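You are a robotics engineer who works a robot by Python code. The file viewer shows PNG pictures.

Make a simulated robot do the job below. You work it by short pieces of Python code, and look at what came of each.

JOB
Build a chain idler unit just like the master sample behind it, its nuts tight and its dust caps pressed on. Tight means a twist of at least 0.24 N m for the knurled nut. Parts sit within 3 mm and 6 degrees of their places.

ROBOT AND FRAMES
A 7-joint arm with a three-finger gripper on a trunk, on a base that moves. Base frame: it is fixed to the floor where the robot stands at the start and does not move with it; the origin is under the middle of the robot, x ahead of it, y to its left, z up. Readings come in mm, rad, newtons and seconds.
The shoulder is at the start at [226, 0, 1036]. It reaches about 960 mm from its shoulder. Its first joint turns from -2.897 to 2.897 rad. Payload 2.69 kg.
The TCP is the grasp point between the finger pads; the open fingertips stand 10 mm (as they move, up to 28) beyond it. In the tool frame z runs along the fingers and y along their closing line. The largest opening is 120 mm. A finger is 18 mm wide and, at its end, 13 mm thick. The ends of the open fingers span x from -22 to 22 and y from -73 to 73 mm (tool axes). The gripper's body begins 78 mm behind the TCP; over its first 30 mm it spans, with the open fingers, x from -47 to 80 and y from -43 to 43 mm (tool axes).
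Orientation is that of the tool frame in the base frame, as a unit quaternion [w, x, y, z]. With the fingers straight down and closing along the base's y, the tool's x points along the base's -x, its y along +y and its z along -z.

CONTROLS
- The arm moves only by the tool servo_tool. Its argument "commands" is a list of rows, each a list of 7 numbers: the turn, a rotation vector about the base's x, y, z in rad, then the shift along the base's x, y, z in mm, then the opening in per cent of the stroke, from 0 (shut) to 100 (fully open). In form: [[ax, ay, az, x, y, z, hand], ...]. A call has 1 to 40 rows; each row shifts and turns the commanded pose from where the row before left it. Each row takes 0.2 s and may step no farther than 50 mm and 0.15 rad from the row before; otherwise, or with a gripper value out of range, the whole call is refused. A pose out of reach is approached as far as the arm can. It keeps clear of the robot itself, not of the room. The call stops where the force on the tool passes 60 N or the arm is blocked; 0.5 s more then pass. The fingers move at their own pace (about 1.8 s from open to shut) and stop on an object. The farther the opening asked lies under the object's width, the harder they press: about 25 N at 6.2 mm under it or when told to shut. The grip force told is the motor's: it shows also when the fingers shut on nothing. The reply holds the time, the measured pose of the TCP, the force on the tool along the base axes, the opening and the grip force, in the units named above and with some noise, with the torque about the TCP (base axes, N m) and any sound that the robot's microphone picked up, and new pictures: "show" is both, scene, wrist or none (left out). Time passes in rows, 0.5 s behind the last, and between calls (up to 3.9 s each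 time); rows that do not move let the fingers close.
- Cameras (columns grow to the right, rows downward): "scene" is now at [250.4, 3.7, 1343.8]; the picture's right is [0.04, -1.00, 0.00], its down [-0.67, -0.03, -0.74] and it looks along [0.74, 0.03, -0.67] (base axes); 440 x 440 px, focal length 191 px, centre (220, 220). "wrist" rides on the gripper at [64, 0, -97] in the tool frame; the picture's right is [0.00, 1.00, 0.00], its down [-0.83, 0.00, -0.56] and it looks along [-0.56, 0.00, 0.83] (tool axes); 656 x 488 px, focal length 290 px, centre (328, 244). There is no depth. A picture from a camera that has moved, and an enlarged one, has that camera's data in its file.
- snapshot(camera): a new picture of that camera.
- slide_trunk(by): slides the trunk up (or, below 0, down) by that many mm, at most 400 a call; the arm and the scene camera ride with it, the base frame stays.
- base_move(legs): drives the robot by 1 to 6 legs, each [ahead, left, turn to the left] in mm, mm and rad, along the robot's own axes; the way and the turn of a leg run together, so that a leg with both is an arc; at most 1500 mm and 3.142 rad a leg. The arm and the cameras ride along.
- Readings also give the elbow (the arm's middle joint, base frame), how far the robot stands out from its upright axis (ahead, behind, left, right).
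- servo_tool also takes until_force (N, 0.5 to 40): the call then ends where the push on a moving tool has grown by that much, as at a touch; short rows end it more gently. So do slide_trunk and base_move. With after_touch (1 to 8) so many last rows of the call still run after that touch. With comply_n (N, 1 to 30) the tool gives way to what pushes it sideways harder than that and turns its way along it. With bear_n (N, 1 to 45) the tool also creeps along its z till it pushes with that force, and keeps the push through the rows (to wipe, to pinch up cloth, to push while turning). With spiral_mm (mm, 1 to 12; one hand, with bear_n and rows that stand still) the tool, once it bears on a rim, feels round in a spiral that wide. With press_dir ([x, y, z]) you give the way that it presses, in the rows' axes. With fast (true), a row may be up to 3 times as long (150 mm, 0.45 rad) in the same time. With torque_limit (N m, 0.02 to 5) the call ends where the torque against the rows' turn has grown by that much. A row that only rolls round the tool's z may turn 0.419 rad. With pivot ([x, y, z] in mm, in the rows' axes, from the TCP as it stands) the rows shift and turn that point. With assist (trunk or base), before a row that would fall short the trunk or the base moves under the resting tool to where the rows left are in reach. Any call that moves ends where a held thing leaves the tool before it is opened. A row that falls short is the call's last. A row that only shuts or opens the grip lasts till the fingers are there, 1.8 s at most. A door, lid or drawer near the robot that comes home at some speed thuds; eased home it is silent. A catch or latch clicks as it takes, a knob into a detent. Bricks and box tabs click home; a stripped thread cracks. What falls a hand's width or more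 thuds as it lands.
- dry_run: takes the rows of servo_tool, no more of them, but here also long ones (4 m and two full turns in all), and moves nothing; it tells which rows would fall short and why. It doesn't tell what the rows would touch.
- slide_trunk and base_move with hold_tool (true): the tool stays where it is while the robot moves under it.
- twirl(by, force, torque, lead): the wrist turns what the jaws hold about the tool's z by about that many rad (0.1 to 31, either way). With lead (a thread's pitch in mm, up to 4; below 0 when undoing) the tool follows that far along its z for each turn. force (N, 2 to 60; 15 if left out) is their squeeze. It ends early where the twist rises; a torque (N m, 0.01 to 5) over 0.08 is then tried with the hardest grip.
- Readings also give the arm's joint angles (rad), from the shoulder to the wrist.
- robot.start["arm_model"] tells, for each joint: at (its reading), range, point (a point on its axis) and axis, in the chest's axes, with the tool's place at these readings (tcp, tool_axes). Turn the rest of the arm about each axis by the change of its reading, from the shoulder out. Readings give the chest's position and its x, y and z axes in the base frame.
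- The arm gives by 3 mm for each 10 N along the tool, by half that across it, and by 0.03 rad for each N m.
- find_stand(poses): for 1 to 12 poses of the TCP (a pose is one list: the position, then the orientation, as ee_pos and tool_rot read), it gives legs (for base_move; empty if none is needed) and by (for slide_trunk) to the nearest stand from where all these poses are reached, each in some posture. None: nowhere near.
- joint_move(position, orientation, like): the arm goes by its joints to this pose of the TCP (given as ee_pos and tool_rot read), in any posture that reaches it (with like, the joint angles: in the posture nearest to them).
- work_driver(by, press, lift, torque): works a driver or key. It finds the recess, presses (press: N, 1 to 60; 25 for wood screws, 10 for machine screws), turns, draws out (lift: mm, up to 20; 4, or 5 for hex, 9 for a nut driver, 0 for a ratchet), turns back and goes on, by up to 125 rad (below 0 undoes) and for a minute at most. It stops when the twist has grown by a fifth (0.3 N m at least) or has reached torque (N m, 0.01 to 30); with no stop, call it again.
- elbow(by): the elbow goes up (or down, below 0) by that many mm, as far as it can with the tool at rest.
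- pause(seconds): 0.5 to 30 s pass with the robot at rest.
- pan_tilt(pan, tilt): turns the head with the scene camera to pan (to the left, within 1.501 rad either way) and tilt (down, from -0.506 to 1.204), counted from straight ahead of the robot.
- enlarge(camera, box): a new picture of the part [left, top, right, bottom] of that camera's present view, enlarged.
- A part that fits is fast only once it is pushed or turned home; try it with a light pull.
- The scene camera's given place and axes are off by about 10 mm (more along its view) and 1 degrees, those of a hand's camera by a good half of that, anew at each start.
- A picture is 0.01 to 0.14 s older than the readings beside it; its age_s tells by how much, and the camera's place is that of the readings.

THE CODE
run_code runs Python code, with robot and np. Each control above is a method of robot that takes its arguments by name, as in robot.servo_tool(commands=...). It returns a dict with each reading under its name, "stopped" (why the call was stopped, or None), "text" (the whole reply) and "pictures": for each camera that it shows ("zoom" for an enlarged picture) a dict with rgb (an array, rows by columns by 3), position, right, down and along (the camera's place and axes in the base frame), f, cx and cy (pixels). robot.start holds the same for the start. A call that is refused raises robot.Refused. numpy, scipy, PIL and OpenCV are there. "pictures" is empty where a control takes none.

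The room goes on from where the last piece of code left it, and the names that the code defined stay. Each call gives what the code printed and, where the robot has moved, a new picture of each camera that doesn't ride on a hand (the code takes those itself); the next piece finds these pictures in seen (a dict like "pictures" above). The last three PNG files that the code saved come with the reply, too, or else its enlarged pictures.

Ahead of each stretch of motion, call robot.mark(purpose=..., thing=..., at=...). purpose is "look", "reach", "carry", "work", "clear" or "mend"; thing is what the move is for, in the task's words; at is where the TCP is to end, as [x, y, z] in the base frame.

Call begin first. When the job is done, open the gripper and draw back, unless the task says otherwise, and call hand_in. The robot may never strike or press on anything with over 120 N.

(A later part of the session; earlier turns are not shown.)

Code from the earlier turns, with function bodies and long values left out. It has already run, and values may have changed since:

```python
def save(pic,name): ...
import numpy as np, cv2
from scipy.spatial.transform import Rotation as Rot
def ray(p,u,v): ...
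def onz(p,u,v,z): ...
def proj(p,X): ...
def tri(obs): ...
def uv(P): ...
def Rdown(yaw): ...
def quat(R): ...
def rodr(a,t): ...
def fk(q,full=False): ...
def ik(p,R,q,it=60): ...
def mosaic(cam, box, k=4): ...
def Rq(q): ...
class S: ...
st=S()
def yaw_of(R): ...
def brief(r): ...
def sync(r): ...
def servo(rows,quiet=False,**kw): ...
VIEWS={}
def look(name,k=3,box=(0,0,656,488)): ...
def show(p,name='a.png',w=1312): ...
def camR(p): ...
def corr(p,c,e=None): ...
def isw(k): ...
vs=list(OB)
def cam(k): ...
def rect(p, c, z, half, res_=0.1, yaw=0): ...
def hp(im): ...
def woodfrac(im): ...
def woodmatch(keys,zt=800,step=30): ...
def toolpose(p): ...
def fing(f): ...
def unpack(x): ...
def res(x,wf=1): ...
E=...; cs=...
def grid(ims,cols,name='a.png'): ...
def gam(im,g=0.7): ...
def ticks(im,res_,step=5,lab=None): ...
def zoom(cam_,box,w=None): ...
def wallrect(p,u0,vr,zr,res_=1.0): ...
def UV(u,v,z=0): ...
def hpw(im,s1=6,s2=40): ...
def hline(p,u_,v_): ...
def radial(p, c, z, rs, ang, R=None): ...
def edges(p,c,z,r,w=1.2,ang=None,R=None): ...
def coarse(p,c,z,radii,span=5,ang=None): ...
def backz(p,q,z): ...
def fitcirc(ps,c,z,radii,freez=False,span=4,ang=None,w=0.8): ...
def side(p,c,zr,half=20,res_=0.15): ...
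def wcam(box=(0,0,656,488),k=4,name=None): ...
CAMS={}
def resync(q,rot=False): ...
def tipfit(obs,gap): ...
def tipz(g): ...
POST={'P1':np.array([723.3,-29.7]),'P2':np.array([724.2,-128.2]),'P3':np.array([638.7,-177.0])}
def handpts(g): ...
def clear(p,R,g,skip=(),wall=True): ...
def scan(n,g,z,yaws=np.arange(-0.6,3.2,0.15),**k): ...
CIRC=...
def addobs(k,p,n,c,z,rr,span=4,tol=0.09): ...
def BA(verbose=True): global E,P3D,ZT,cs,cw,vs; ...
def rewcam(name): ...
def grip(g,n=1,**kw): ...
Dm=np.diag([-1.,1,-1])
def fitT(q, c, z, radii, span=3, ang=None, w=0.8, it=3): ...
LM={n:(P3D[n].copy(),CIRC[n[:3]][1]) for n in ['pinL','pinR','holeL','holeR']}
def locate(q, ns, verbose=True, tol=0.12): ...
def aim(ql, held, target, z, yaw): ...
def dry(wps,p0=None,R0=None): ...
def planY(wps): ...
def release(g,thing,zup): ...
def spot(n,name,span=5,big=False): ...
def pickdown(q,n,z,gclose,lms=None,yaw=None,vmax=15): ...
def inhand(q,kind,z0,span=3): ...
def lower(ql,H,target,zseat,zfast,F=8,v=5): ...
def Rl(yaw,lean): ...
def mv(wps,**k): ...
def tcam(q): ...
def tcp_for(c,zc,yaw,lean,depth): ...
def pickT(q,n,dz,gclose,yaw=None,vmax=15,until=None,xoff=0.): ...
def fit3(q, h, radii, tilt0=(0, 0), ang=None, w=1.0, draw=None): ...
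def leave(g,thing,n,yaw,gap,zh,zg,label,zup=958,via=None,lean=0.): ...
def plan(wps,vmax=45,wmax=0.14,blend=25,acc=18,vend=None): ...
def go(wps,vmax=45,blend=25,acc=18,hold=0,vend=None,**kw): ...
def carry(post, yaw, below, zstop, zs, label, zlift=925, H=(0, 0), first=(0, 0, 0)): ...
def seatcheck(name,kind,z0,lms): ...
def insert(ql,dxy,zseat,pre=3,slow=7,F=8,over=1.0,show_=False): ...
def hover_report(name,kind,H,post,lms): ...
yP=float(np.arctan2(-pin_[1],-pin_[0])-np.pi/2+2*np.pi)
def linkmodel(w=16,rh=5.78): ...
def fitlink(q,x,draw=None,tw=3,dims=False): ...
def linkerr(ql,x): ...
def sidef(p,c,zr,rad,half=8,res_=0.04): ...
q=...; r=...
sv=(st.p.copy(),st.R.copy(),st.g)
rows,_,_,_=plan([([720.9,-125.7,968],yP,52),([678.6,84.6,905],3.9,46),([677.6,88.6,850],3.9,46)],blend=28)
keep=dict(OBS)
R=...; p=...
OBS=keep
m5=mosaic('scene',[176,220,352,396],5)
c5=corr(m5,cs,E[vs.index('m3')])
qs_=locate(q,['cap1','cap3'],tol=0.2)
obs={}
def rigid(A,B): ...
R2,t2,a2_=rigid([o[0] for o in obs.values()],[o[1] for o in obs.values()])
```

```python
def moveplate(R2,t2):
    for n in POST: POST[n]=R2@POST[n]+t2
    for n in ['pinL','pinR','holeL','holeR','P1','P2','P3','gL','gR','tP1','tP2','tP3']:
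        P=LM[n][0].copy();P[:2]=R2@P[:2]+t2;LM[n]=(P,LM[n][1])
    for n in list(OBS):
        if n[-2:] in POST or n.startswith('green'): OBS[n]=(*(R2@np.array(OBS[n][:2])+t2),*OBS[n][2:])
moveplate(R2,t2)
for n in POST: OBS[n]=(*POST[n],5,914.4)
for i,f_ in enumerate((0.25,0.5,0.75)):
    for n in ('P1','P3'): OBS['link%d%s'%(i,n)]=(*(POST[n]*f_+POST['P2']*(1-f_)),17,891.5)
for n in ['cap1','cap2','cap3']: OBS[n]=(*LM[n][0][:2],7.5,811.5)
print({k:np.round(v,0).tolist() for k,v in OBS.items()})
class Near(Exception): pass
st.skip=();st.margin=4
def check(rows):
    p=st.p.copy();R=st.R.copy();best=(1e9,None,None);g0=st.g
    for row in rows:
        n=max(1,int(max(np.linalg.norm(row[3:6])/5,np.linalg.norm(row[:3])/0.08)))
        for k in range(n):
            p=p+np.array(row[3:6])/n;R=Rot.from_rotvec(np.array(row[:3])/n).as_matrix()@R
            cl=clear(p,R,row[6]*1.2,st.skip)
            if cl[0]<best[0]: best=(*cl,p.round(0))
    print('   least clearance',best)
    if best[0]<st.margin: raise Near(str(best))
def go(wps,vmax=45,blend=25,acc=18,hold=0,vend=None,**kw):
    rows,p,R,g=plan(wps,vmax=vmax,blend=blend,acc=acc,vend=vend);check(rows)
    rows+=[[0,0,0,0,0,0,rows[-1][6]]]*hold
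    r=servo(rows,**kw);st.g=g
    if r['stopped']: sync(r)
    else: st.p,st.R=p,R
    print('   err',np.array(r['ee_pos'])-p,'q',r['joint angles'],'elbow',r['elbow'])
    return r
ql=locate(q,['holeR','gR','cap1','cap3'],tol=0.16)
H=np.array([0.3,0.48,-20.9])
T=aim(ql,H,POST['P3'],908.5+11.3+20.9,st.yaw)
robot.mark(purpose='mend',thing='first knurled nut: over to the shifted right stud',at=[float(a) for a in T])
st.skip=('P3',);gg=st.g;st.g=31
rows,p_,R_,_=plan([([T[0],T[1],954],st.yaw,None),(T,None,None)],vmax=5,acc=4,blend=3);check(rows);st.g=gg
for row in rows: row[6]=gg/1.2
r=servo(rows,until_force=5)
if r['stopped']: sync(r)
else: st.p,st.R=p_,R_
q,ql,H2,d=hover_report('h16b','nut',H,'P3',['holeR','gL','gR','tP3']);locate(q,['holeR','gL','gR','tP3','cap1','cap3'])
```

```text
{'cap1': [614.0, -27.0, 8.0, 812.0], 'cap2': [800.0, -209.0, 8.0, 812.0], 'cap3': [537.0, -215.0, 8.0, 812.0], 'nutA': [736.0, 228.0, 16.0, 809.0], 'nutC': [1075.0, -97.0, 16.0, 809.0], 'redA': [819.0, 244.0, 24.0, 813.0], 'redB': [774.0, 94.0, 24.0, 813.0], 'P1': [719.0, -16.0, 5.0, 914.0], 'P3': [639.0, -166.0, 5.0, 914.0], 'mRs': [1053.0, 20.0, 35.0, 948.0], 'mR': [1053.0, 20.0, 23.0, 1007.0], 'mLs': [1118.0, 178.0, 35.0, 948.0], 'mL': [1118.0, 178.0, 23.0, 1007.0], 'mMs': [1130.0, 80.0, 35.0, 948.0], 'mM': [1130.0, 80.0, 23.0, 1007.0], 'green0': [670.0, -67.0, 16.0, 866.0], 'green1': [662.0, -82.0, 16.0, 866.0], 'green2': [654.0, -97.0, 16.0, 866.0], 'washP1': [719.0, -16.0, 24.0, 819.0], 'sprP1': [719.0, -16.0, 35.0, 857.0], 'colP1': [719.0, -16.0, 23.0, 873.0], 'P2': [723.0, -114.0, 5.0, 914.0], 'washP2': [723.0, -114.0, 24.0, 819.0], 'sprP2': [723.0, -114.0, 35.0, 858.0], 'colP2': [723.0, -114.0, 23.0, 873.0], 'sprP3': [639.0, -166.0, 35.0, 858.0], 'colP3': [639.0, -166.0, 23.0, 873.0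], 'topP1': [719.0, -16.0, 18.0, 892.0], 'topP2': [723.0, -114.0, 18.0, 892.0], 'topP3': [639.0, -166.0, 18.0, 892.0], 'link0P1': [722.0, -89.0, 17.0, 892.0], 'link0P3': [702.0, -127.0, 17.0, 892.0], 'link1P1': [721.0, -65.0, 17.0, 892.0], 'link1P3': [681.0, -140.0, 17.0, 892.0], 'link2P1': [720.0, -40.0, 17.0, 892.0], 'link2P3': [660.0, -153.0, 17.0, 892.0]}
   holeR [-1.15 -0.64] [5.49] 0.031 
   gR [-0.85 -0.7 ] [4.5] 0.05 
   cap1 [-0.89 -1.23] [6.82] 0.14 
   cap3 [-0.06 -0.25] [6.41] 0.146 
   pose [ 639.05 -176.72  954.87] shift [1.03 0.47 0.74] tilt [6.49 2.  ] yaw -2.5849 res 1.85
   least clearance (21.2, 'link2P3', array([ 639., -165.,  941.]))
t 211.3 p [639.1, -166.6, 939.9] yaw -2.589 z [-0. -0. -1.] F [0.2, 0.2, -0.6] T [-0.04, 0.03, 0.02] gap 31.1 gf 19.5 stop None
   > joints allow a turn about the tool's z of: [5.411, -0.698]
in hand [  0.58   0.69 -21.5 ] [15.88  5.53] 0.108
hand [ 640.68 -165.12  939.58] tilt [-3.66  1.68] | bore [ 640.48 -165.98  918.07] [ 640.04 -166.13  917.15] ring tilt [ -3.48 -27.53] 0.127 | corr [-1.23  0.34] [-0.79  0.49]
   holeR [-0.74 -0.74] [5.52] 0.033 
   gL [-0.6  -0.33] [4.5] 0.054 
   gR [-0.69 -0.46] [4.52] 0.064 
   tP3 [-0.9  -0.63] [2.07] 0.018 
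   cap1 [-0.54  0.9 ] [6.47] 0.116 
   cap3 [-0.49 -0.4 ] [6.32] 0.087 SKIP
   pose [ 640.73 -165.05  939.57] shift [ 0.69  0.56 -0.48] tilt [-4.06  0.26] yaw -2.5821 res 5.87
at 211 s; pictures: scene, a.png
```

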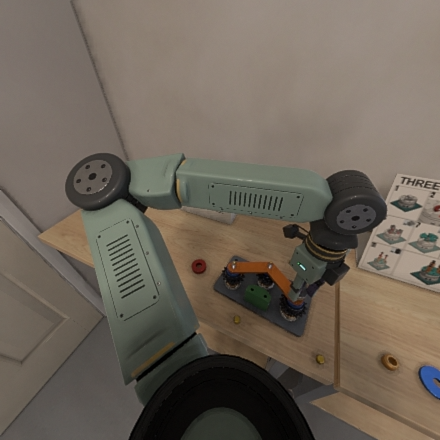

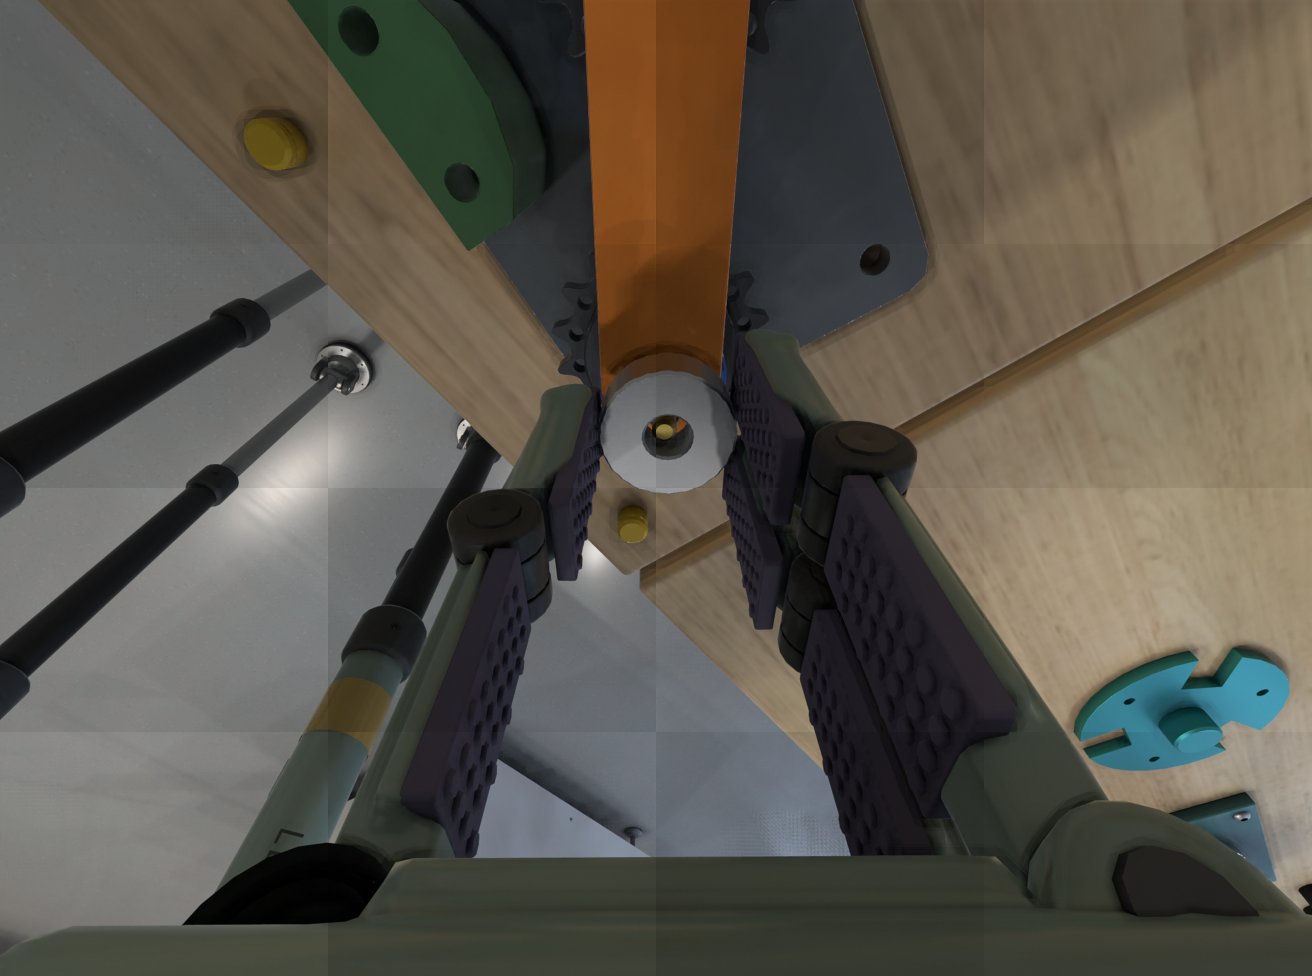

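```python
robot.mark(purpose='carry',thing='first knurled nut onto the start of the thread',at=[639.3,-165.1,936])
g=st.g/1.2
rows=[[0,0,0,-1.25,0,-0.3,g]]+[[0,0,0,0,0,-0.8,g]]*8
r=servo(rows,until_force=4)
q,ql,H2,d=hover_report('s16','nut',H,'P3',['holeR','gL','gR','tP3'])
```

```text
t 213.3 p [636.7, -166.4, 934.8] yaw -2.590 z [-0. -0. -1.] F [-1.0, -0.8, -0.6] T [0.03, -0.02, 0.02] gap 31.1 gf 19.4 stop None
   > joints allow a turn about the tool's z of: [5.411, -0.698]
in hand [  0.49   0.66 -21.38] [15.88  5.54] 0.1
hand [ 638.76 -164.88  933.91] tilt [-3.87  1.11] | bore [ 638.62 -165.68  912.52] [ 638.19 -165.89  911.55] ring tilt [ -0.94 -29.71] 0.121 | corr [0.63 0.04] [1.06 0.24]
at 213 s; pictures: scene, a.png
```

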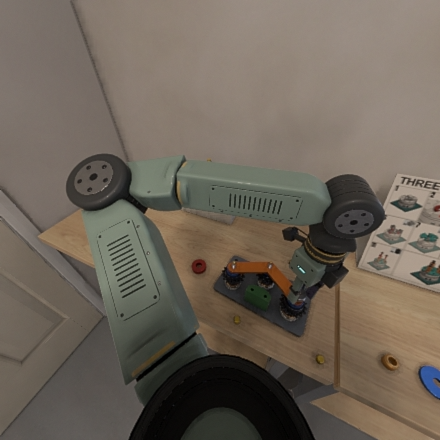

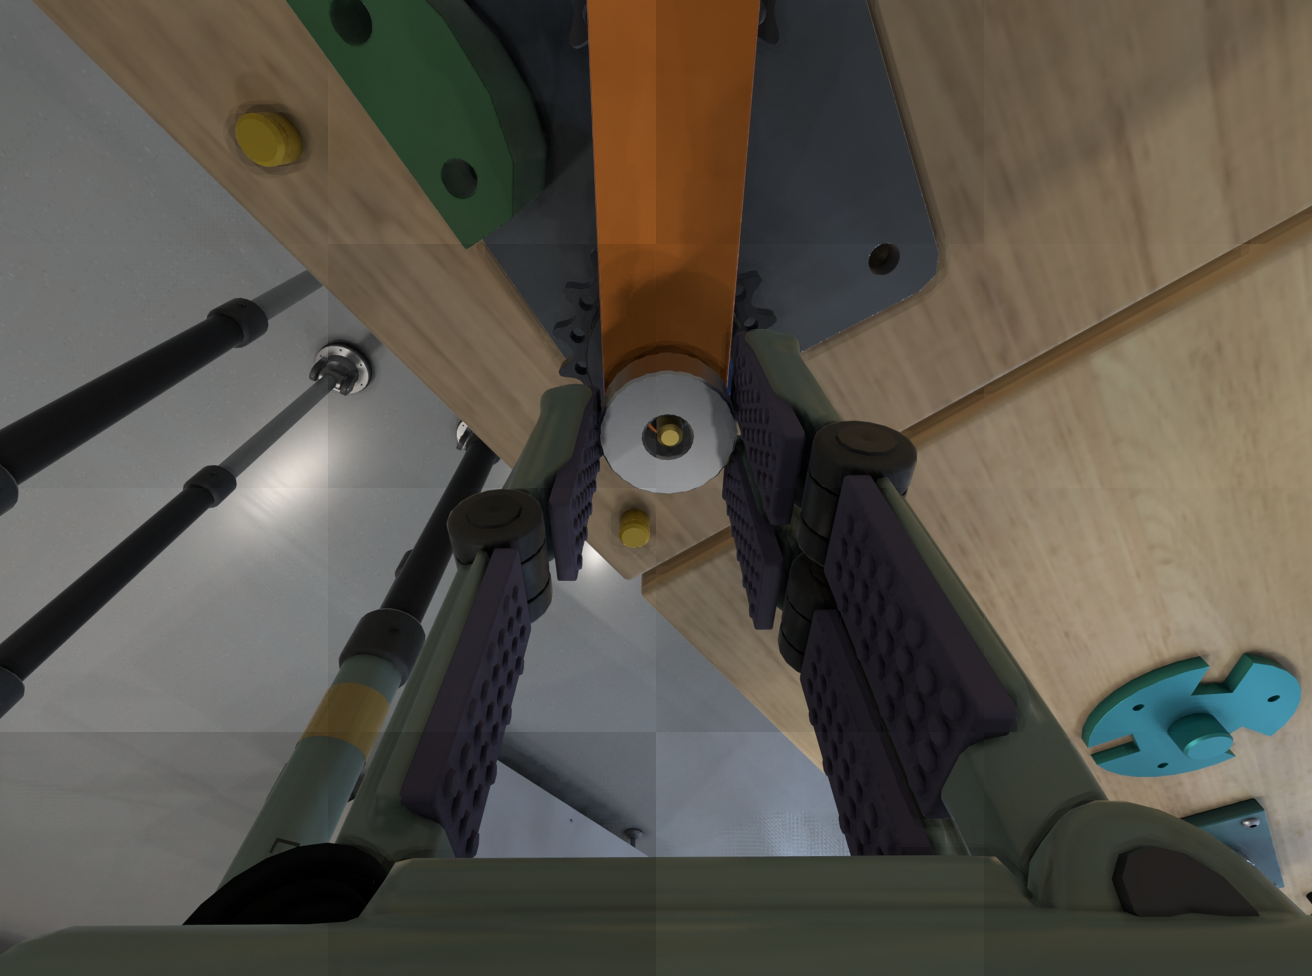

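```python
rows=[[0,0,0,0.4,0,-0.8,g]]+[[0,0,0,0,0,-1.0,g]]*9
r=servo(rows,until_force=3.5)
q,ql,H2,d=hover_report('s16b','nut',H,'P3',['holeR','gL','gR','tP3'])
```

```text
t 214.6 p [637.9, -166.6, 931.4] yaw -2.590 z [-0. -0. -1.] F [-1.6, -0.7, -2.0] T [0.0, 0.03, -0.01] gap 31.1 gf 19.2 stop stopped in row 4: the force on the tool changed by as much as was asked; the commanded pose now lies on the row's line, as far along as the tool got
   > joints allow a turn about the tool's z of: [5.411, -0.698]
   > stopped in row 4: the force on the tool changed by as much as was asked; the commanded pose now lies on the row's line, as far along as the tool got
in hand [  0.79   0.6  -22.05] [15.88  5.57] 0.156
hand [ 639.36 -165.01  931.1 ] tilt [-4.41  0.01] | bore [ 638.91 -165.93  909.05] [ 638.23 -166.27  907.48] ring tilt [  6.1  -37.11] 0.106 | corr [0.34 0.29] [1.02 0.63]
at 215 s; pictures: scene, a.png
```

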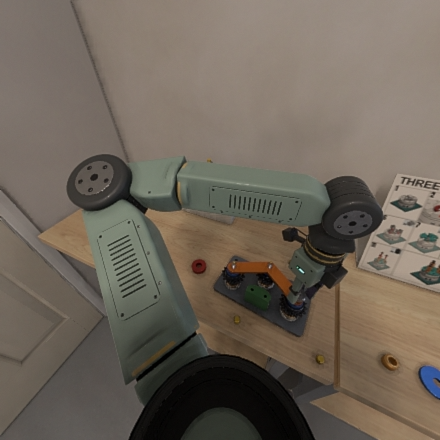

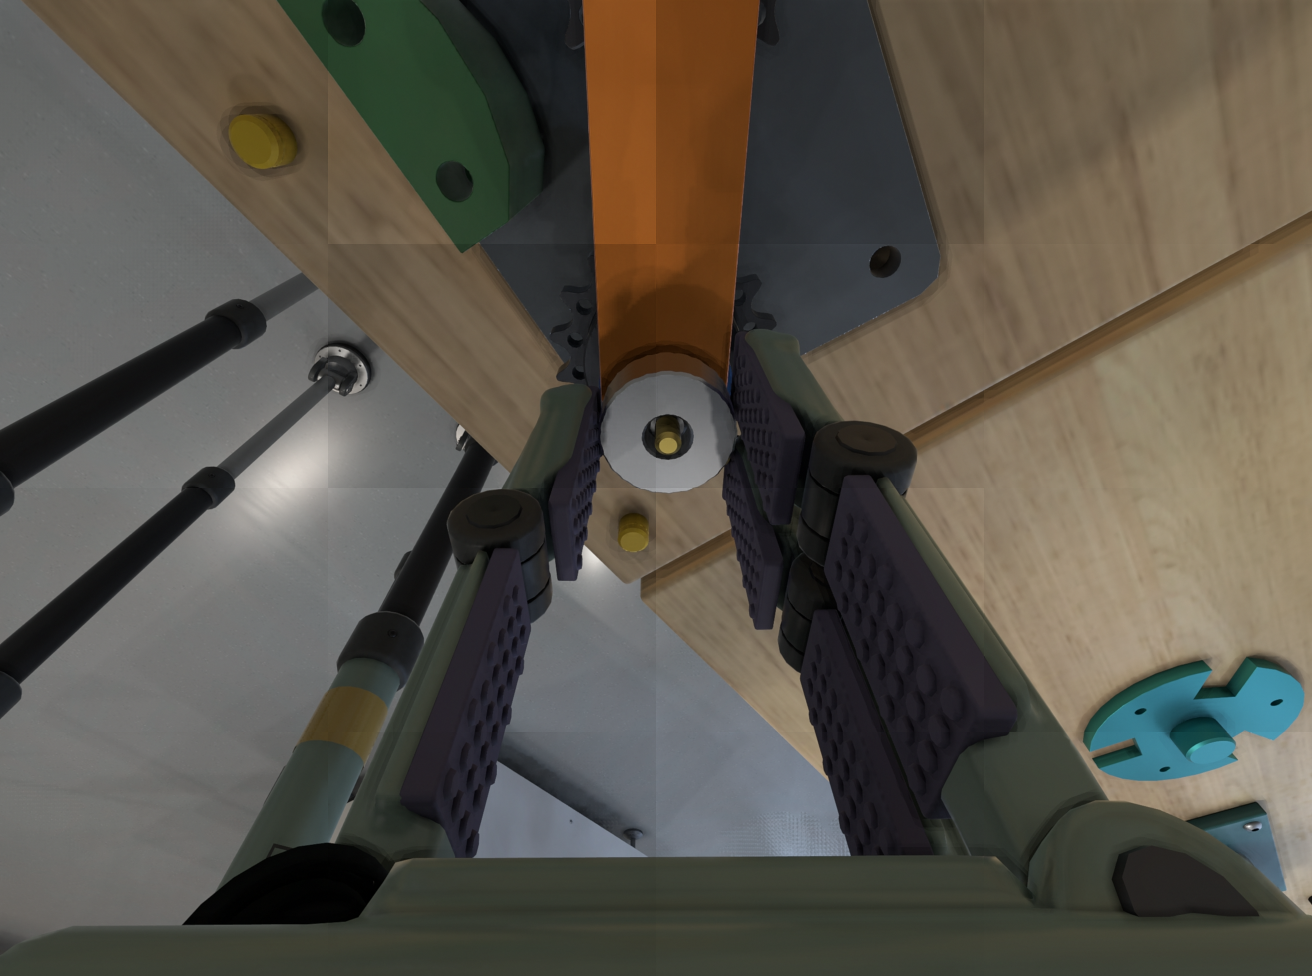

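```python
robot.mark(purpose='work',thing='first knurled nut: screw it down tight',at=[639.3,-165.4,924])
r=robot.twirl(by=9,force=15,torque=0.36,lead=1.5);st.last=r;print(r['text'])
def nutstate(name,post,lms):
    q=wcam(name=name);show(q);ql=locate(q,lms,verbose=False)
    zt=ql['tp'][2]-21;out=[]
    for z0 in (zt-2,zt,zt+2):
        h0=Dm@ql['tR'].T@(np.r_[POST[post],z0]-ql['tp']);P,r_,e=fitT(q,h0,h0[2],CIRC['nut'][1],span=1.5);W=ql['tp']+ql['tR']@Dm@P
        # height from the ray through the nut's middle and the post's axis
        o=ql['position'];d=W-o;s_=((POST[post]-o[:2])@d[:2])/(d[:2]@d[:2]);out.append((round(W[2],2),round((o+d*s_)[2],2),round(e,2)))
    print('hand',ql['tp'],'yaw',round(yaw_of(ql['tR']),3),'off',ql['tp'][:2]-POST[post],'nut top edge z (size, axis, res)',[tuple(map(float,o)) for o in out]);return q,ql
q,ql=nutstate('t16a','P3',['holeR','gL','gR','tP3','tP2','tP1','holeL'])
```

```text
time: 241.9
ee_pos: [638.3, -166.7, 928.9]
tool_rot: [0.001, -0.469, 0.883, 0.002]
force: [0.1, -0.6, -0.5]
mean force: [-0.17, -0.28, -0.18]
ft_torque: [0.0, -0.01, -0.02]
finger_gap: 47.2
finger_force: 0.0
joint angles: [-0.646, 1.78, 1.208, 2.41, 1.157, 1.655, 0.349]
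elbow: [693.7, 187.3, 1123.4]
trunk travel left (down, up): [-613.0, 0.0]
robot x, y, heading: [168.2, 2.4, 0.006]
stands out: [596.0, 306.0, 306.0, 306.0]
chest position: [296.7, 2.1, 1036.0]
chest axes: [[1.0, 0.0046, 0.0], [-0.0046, 1.0, 0.0], [0.0, 0.0, 1.0]]
head pan, tilt: [0.04, 0.74]
fingers rolled: 9.006
strokes: 4
hand [ 639.24 -166.3   928.55] yaw 0.982 off [-0.01 -0.66] nut top edge z (size, axis, res) [(907.54, 908.08, 0.11), (907.51, 908.14, 0.12), (907.5, 908.12, 0.12)]
at 242 s; pictures: scene, a.png
```

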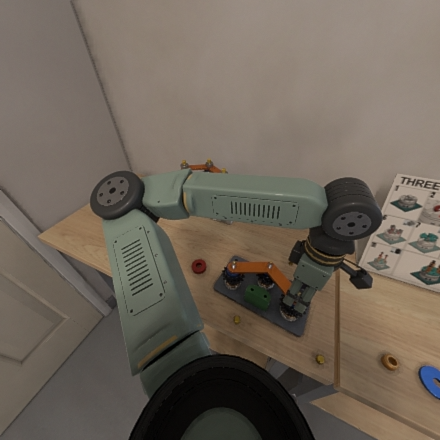

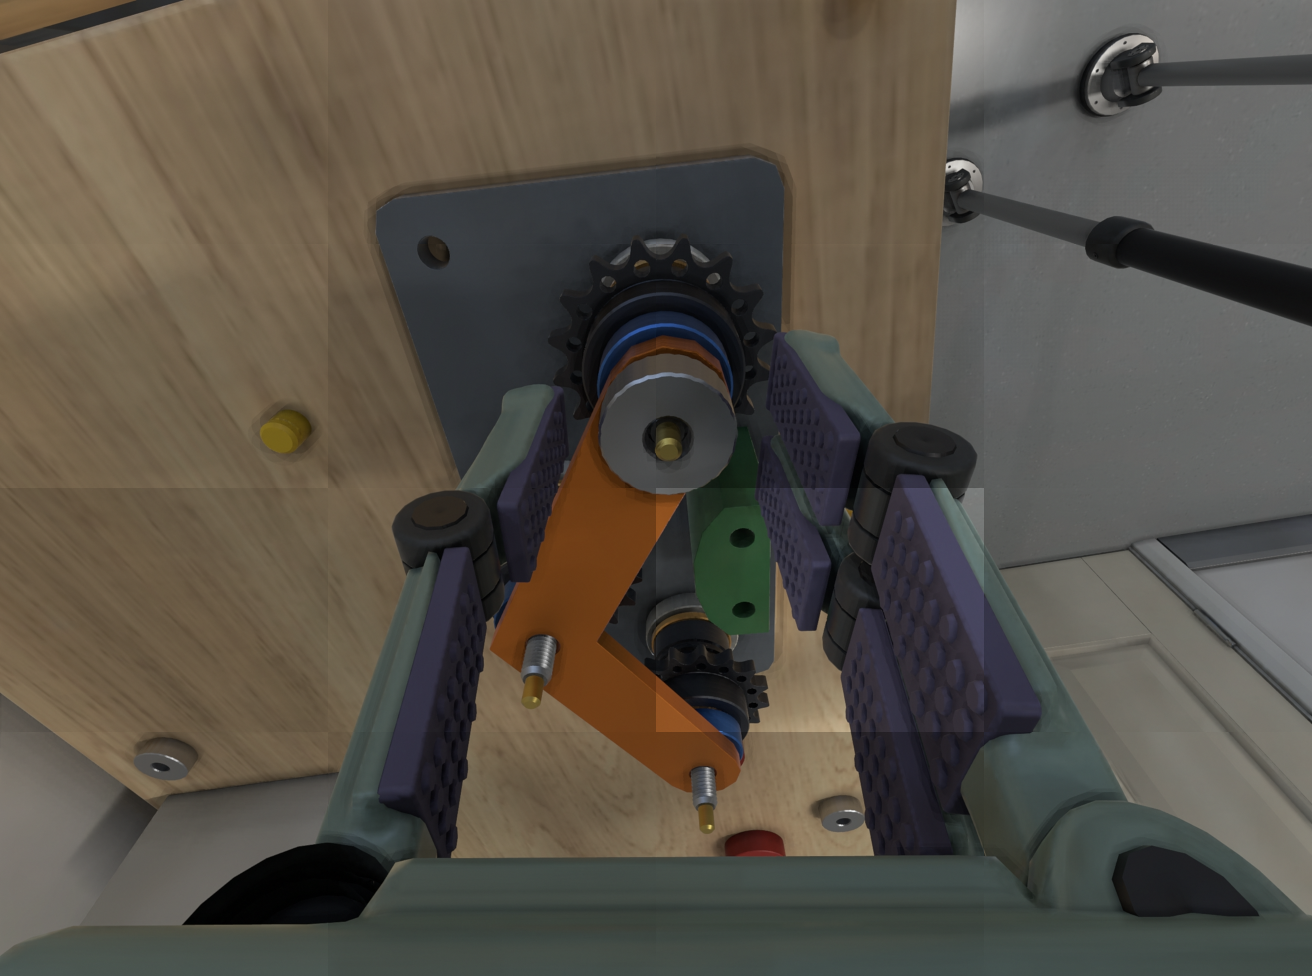

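```python
r=robot.twirl(by=30,force=15,torque=0.36,lead=1.5);st.last=r;print(r['text'])
q,ql=nutstate('t16b','P3',['holeR','gL','gR','tP3','tP2','tP1','holeL'])
```

```text
time: 309.9
ee_pos: [636.8, -168.2, 924.3]
tool_rot: [-0.002, 0.671, 0.742, 0.006]
force: [-0.2, 0.2, 0.2]
mean force: [-0.19, -0.17, -0.17]
ft_torque: [0.02, -0.04, 0.0]
finger_gap: 47.2
finger_force: 0.0
joint angles: [-0.504, 1.47, 1.101, 2.421, 1.276, 1.965, 2.669]
elbow: [727.0, 146.9, 1013.6]
trunk travel left (down, up): [-613.0, 0.0]
robot x, y, heading: [168.2, 2.4, 0.006]
stands out: [622.0, 306.0, 306.0, 306.0]
chest position: [296.7, 2.1, 1036.0]
chest axes: [[1.0, 0.0046, 0.0], [-0.0046, 1.0, 0.0], [0.0, 0.0, 1.0]]
head pan, tilt: [0.04, 0.74]
fingers rolled: 21.293
strokes: 8
hand [ 638.59 -166.29  922.37] yaw -1.465 off [-0.66 -0.65] nut top edge z (size, axis, res) [(902.49, 902.37, 0.1), (902.47, 902.36, 0.1), (902.49, 902.38, 0.1)]
at 310 s; pictures: scene, a.png
```

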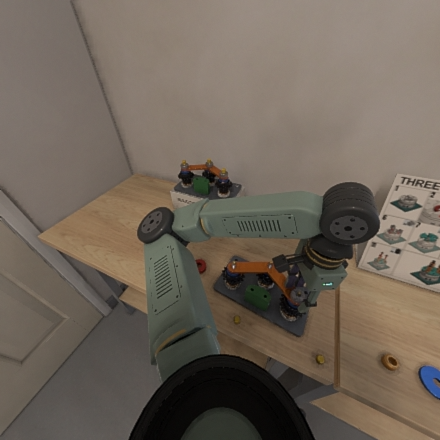

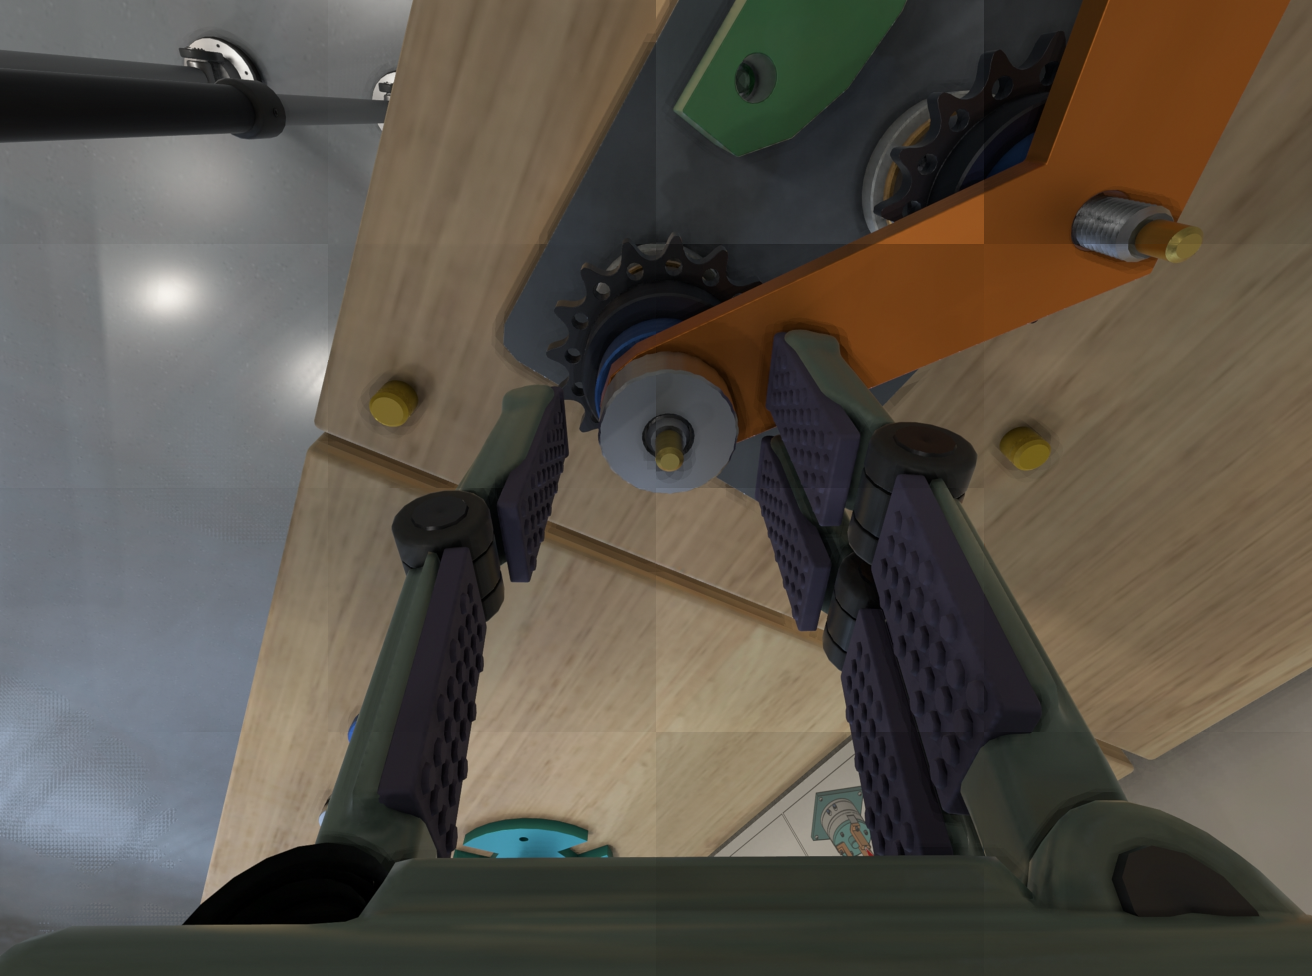

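```python
print({k:v for k,v in r.items() if k not in('text','pictures')})
```

```text
{'stopped': None, 'time': 309.9, 'ee_pos': [636.8, -168.2, 924.3], 'tool_rot': [-0.002, 0.671, 0.742, 0.006], 'force': [-0.2, 0.2, 0.2], 'mean force': [-0.19, -0.17, -0.17], 'ft_torque': [0.02, -0.04, 0.0], 'finger_gap': 47.2, 'finger_force': 0.0, 'joint angles': [-0.504, 1.47, 1.101, 2.421, 1.276, 1.965, 2.669], 'elbow': [727.0, 146.9, 1013.6], 'trunk travel left (down, up)': [-613.0, 0.0], 'robot x, y, heading': [168.2, 2.4, 0.006], 'stands out': [622.0, 306.0, 306.0, 306.0], 'chest position': [296.7, 2.1, 1036.0], 'chest axes': [[1.0, 0.0046, 0.0], [-0.0046, 1.0, 0.0], [0.0, 0.0, 1.0]], 'head pan, tilt': [0.04, 0.74], 'fingers rolled': 21.293, 'strokes': 8}
at 310 s; pictures: none, as the robot has not moved
```

```python
r=robot.twirl(by=8,force=15,torque=0.36,lead=1.5);st.last=r;print(r['stopped']);print(r['text'])
q,ql=nutstate('t16c','P3',['holeR','gL','gR','tP3','tP2','tP1','holeL'])
```

```text
it turns too hard, or the strokes slip, at about 0.28 N m
time: 342.1
ee_pos: [638.0, -167.8, 923.3]
tool_rot: [0.009, -0.652, 0.758, 0.006]
force: [-0.4, 0.2, -0.2]
mean force: [-0.09, 0.08, 0.19]
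ft_torque: [-0.01, 0.0, -0.02]
finger_gap: 47.2
finger_force: 0.1
joint angles: [-0.682, 1.922, 1.269, 2.417, 1.121, 1.52, -0.045]
elbow: [673.4, 185.9, 1169.8]
trunk travel left (down, up): [-613.0, 1.0]
robot x, y, heading: [168.2, 2.4, 0.006]
stands out: [580.0, 306.0, 306.0, 306.0]
chest position: [296.7, 2.1, 1036.0]
chest axes: [[1.0, 0.0046, 0.0], [-0.0046, 1.0, 0.0], [0.0, 0.0, 1.0]]
head pan, tilt: [0.04, 0.74]
fingers rolled: 3.194
strokes: 4
stopped: it turns too hard, or the strokes slip, at about 0.28 N m
hand [ 639.41 -166.33  923.07] yaw 1.423 off [ 0.16 -0.69] nut top edge z (size, axis, res) [(901.85, 904.08, 0.1), (901.95, 904.06, 0.11), (901.93, 904.06, 0.1)]
at 342 s; pictures: scene, a.png
```

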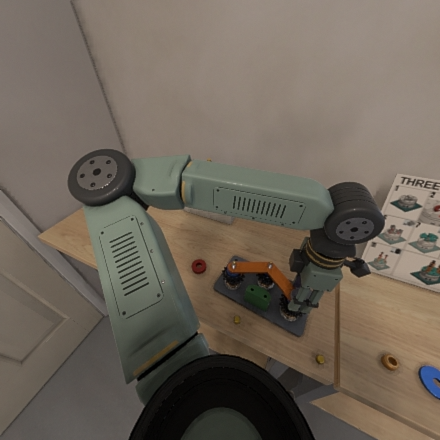

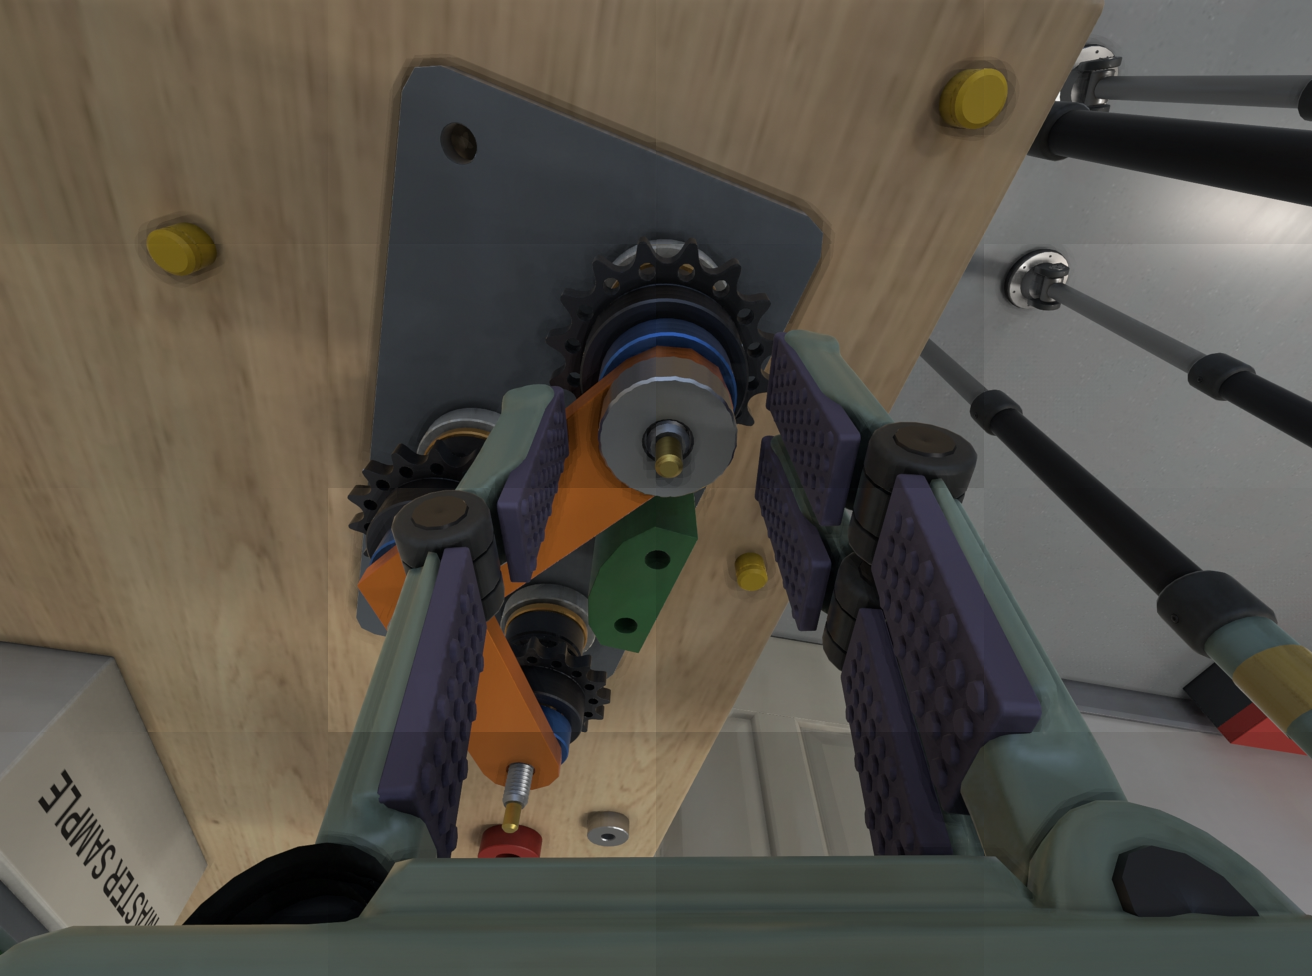

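```python
def snug(ql,post,lim=0.34,n=10,step=0.05,z=921.4):
    st.yaw=yaw_of(ql['tR']);st.g=47.2
    T=aim(ql,(0,0.35),POST[post],z,st.yaw);sk=st.skip;m_=st.margin;st.margin=0.5;st.skip=(post,)
    r=mv([(T,st.yaw,36)],vmax=4,acc=3);st.margin=m_;st.skip=sk
    r=grip(0,3)
    r=servo([[0,0,-step,0,0,0,0]]*n,torque_limit=lim);return r
print(ql['tR'][:2,2]*1000)
robot.mark(purpose='work',thing='first knurled nut: last turn to the measured twist',at=[639.3,-165.6,921.4])
r=snug(ql,'P3');print(r['text'])
```

```text
[ 5.72 15.9 ]
   least clearance (1.9, 'link2P3', array([ 640., -166.,  921.]))
t 342.7 p [639.5, -166.6, 922.8] yaw 1.419 z [-0.    0.01 -1.  ] F [-1.0, -0.5, 1.9] T [-0.04, 0.0, -0.03] gap 35.9 gf 0.1 stop None
   > joints allow a turn about the tool's z of: [3.142, -2.967]
   err [-0.1  -0.91  1.4 ] q [-0.693, 1.908, 1.269, 2.417, 1.124, 1.513, -0.035] elbow [674.4, 192.4, 1162.5]
t 343.9 p [638.5, -166.5, 923.4] yaw 1.421 z [-0.    0.01 -1.  ] F [-2.3, -0.2, 2.9] T [-0.05, -0.03, 0.02] gap 30.8 gf 25.5 stop None
   > mean force: [-1.93, 0.29, 2.58]
   > joints allow a turn about the tool's z of: [3.142, -2.967]
t 347.8 p [638.3, -166.4, 923.4] yaw 0.934 z [-0. -0. -1.] F [-0.2, -0.2, -0.4] T [-0.01, 0.01, 0.23] gap 30.8 gf 25.0 stop None
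   > joints allow a turn about the tool's z of: [2.618, -3.491]
time: 347.8
ee_pos: [638.3, -166.4, 923.4]
tool_rot: [-0.001, -0.45, 0.893, -0.001]
force: [-0.2, -0.2, -0.4]
ft_torque: [-0.01, 0.01, 0.23]
finger_gap: 30.8
finger_force: 25.0
joint angles: [-0.668, 1.82, 1.239, 2.423, 1.159, 1.592, 0.414]
elbow: [687.3, 192.0, 1135.2]
joints allow a turn about the tool's z of: [2.618, -3.491]
trunk travel left (down, up): [-613.0, 1.0]
robot x, y, heading: [168.2, 2.4, 0.006]
stands out: [590.0, 306.0, 306.0, 306.0]
chest position: [296.6, 2.1, 1036.0]
chest axes: [[1.0, 0.0046, 0.0], [-0.0046, 1.0, 0.0], [0.0, 0.0, 1.0]]
head pan, tilt: [0.04, 0.74]
at 348 s; pictures: scene
```

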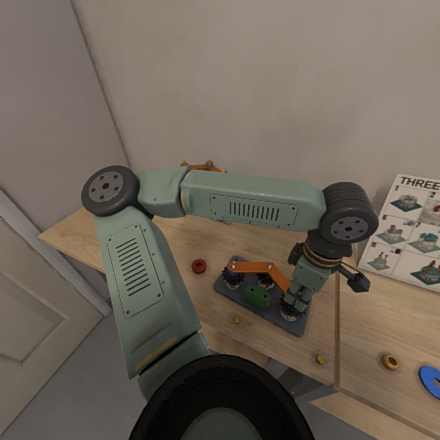

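```python
def knurl(q,H=None,ang=None):
    t=tcam(q);P,r_,e=fitT(q,(0.3,0.4),-20.5,CIRC['nut'][1],span=2)
    return rect(t,P,P[2]+0.3,18,0.06),P
qk=wcam(box=(273,163,382.33,244.33+81.33*0),k=6,name='k1') if False else wcam(box=(274,176,383,257),k=6,name='k1')
ims=[gam(knurl(p)[0]) for p in (CAMS['t16b'],CAMS['t16c'],qk)]
grid([cv2.resize(i,(440,440),interpolation=cv2.INTER_AREA) for i in ims],3);save(qk,'b.png')
print([round(yaw_of(p['tR']),3) for p in (CAMS['t16b'],CAMS['t16c'],qk)],knurl(qk)[1])
```

```text
[-1.466, 1.423, 0.937] [  2.88   0.35 -22.11]
at 348 s; pictures: a.png, b.png
```

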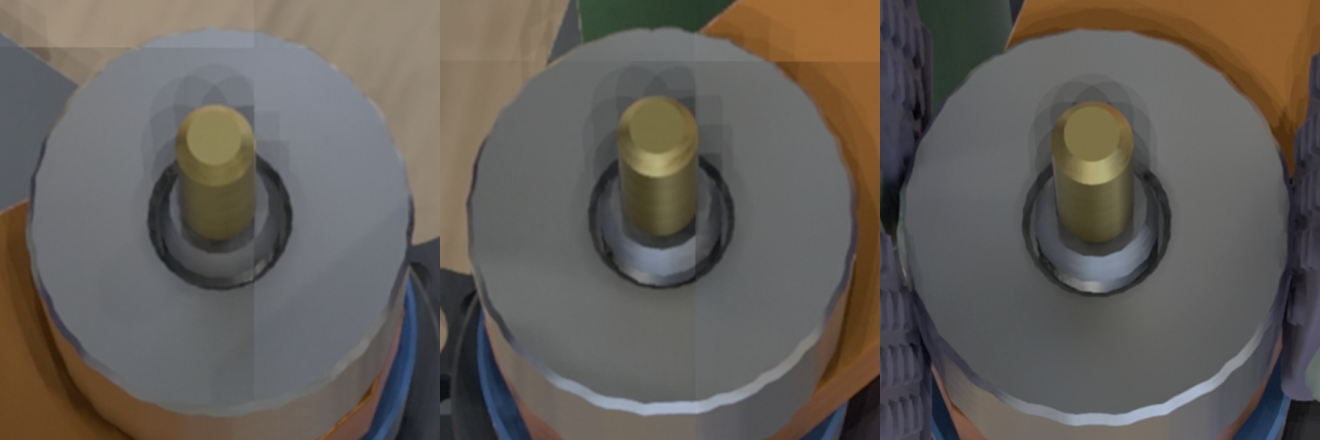

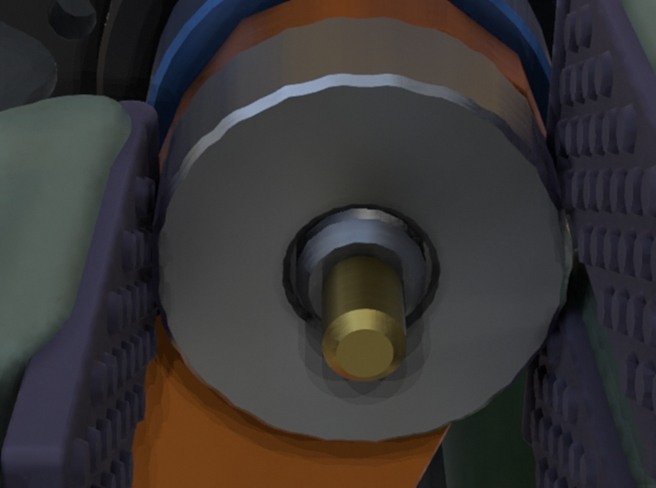

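```python
def profile(q,n=720):
    t=tcam(q);P,_,_=fitT(q,(0.8,0.4),-20.5,CIRC['nut'][1],span=2.5)
    ang=np.linspace(0,2*np.pi,n,endpoint=False);rs=np.arange(14.2,17.2,0.02)
    I,_=radial(t,P,P[2]+0.3,rs,ang);return I,rs,ang+yaw_of(q['tR']),P
strips=[];profs=[]
for p in (CAMS['t16b'],CAMS['t16c'],qk):
    I,rs,aw,P=profile(p);sh=int(round(yaw_of(p['tR'])/(2*np.pi)*720))
    G=cv2.GaussianBlur(np.sqrt(I+4),(0,0),sigmaX=3,sigmaY=1);g_=np.linalg.norm(np.gradient(G,axis=1),axis=2)
    strips.append(cv2.resize(gam(np.roll(I,sh,0).transpose(1,0,2).astype(np.uint8)),(1320,200)))
    r_=rs[g_.argmax(1)];r_=r_-cv2.blur(np.r_[r_,r_,r_][:,None],(1,45))[720:1440,0];r_=np.clip(r_,-.25,.25);r_=np.roll(r_,sh);profs.append(r_)
    F=np.fft.rfft(r_);k=np.argsort(-np.abs(F))[:5];print(P,[(int(i),round(float(np.abs(F[i])),1),round(float(np.angle(F[i])),2)) for i in k])
grid(strips,1)
```

```text
[ -0.39   0.52 -19.92] [(24, 41.6, 2.33), (17, 19.9, -2.84), (15, 19.4, 2.41), (18, 18.7, -0.45), (13, 15.8, 0.82)]
[  1.57   0.63 -21.21] [(24, 19.4, -1.1), (10, 15.8, -0.76), (29, 15.7, -1.46), (20, 15.2, -2.7), (13, 14.4, -0.59)]
[  3.11   0.71 -22.49] [(24, 22.5, -0.26), (14, 20.0, 1.25), (17, 15.8, -2.67), (9, 15.1, 0.43), (16, 14.6, 0.16)]
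at 348 s; pictures: a.png
```

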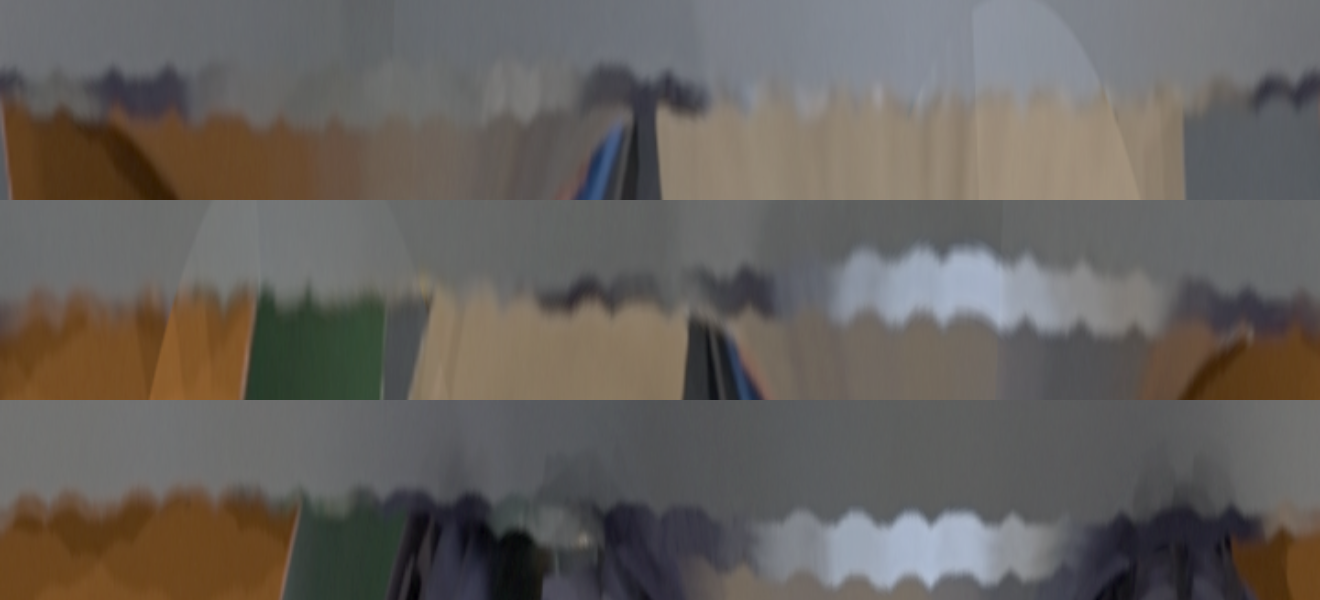

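```python
def phase(q):
    I,rs,aw,P=profile(q);G=cv2.GaussianBlur(np.sqrt(I+4),(0,0),sigmaX=3,sigmaY=1);g_=np.linalg.norm(np.gradient(G,axis=1),axis=2)
    r_=rs[g_.argmax(1)];r_=r_-cv2.medianBlur(np.r_[r_,r_,r_].astype(np.float32)[:,None],5)[720:1440,0]*0-cv2.blur(np.r_[r_,r_,r_][:,None],(1,30))[720:1440,0];r_=np.clip(r_,-.15,.15)
    F=(r_*np.exp(-24j*aw)).sum();return round(float(np.angle(F)),2),round(float(abs(F)),1),round(yaw_of(q['tR']),3),P
print([phase(p) for p in (CAMS['t16c'],qk)])
for i in range(3):
    r=robot.pause(seconds=0.5);print(r['ft_torque'],r['mean force'],r['finger_force'],r['finger_gap'])
r=servo([[0,0,-0.06,0,0,0,0]]*2,torque_limit=0.1)
qk2=wcam(box=(274,176,383,257),k=6,name='k2');print(phase(qk2))
for i in range(2):
    r=robot.pause(seconds=0.5);print(r['ft_torque'],r['mean force'],r['finger_force'],r['finger_gap'])
grid([qk['rgb'],qk2['rgb']],2)
```

```text
[(-1.13, 15.3, 1.423, array([  1.57,   0.63, -21.21])), (-0.34, 16.8, 0.937, array([  3.11,   0.71, -22.49]))]
[0.02, 0.03, 0.22] [-0.6, -0.21, 0.29] 25.1 30.8
[-0.02, 0.06, 0.18] [-0.29, -0.34, -0.11] 25.0 30.8
[-0.01, 0.02, 0.19] [-0.23, -0.3, -0.47] 25.2 30.8
t 350.1 p [638.1, -166.8, 923.4] yaw 0.812 z [ 0.  0. -1.] F [-1.4, -1.1, 0.4] T [0.05, 0.04, 0.23] gap 30.8 gf 24.6 stop None
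   > joints allow a turn about the tool's z of: [2.618, -3.665]
(0.53, 19.4, 0.816, array([  3.35,   0.38, -22.37]))
[0.01, 0.03, 0.21] [-0.16, -0.72, 0.12] 24.8 30.8
[-0.06, -0.03, 0.15] [-0.41, -0.41, 0.38] 25.1 30.8
at 351 s; pictures: scene, a.png
```

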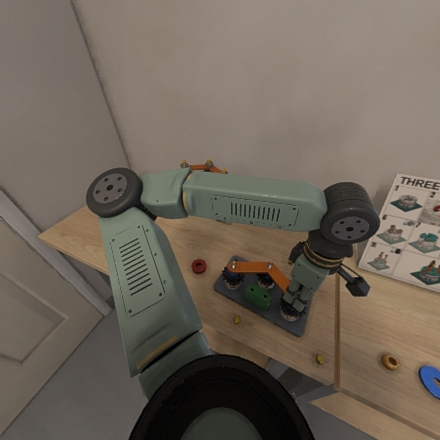

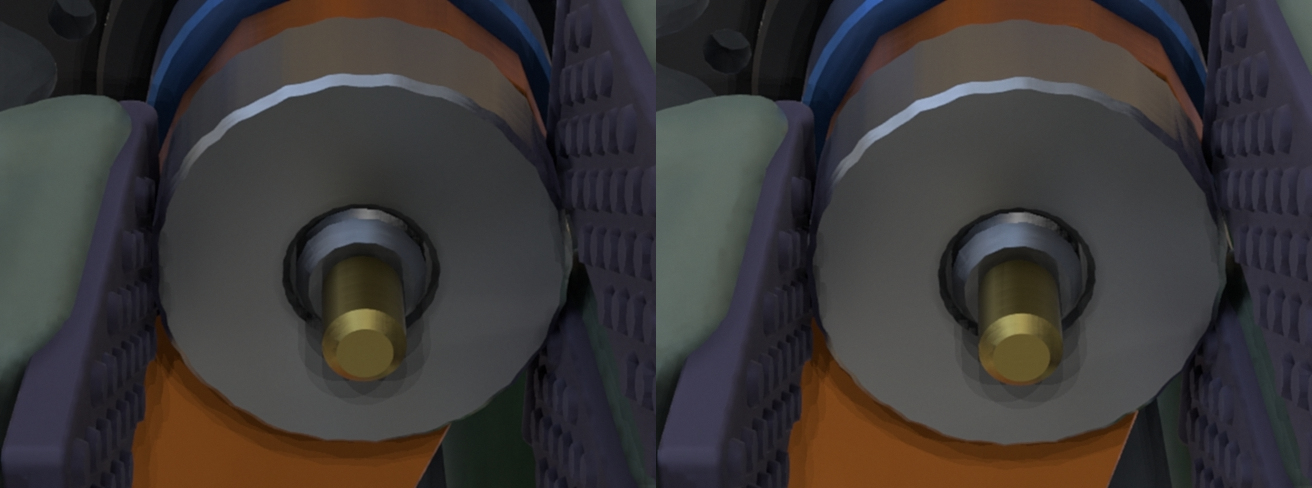

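```python
def strip(q,ztip):
    t=tcam(q);c_,r_,e=fitcirc([t],(1.5,0.4),ztip,(2.0,),span=2.5,w=0.4)
    ang=np.linspace(0,2*np.pi,1440,endpoint=False);rs=np.arange(14.2,17.2,0.02)
    I,_=radial(t,c_,ztip-11.4,rs,ang);return I,rs,ang,c_
def phase2(q,ztip):
    I,rs,ang,c_=strip(q,ztip);G=cv2.GaussianBlur(np.sqrt(I+4),(0,0),sigmaX=3,sigmaY=1.5);dr=np.gradient(G,axis=1);o=[]
    for a0,a1 in ((np.pi-0.65,np.pi+0.65),(-0.8,0.8)):
        idx=np.arange(int(a0/2/np.pi*1440),int(a1/2/np.pi*1440))%1440;g_=np.linalg.norm(dr[idx],axis=2);w=g_**4
        r_=(w*rs).sum(1)/w.sum(1);r_=r_-np.polyval(np.polyfit(np.arange(len(r_)),r_,4),np.arange(len(r_)))
        F=(r_*np.hanning(len(r_))*np.exp(-24j*(ang[idx]+yaw_of(q['tR'])))).sum();o.append((round(float(np.angle(F)),2),round(float(abs(F)),1)))
    print(c_,round(yaw_of(q['tR']),3),o);return I
S_=[phase2(p,914.4-z) for p,z in ((CAMS['t16b'],922.4),(CAMS['t16c'],923.1),(qk,922.7),(qk2,922.7))]
grid([cv2.resize(gam(np.roll(I,int(round(yaw_of(p['tR'])/2/np.pi*1440)),0).transpose(1,0,2).astype(np.uint8)),(1320,170)) for I,p in zip(S_,(CAMS['t16b'],CAMS['t16c'],qk,qk2))],1)
```

```text
[-0.49  0.56 -8.  ] -1.466 [(2.75, 6.9), (2.05, 11.1)]
[-0.21  0.41 -8.7 ] 1.423 [(-0.89, 5.9), (-1.21, 7.1)]
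[ 1.52  0.54 -8.3 ] 0.937 [(-0.34, 5.7), (0.08, 6.3)]
[ 1.86  0.57 -8.3 ] 0.816 [(-0.45, 8.0), (0.35, 4.9)]
at 351 s; pictures: a.png
```

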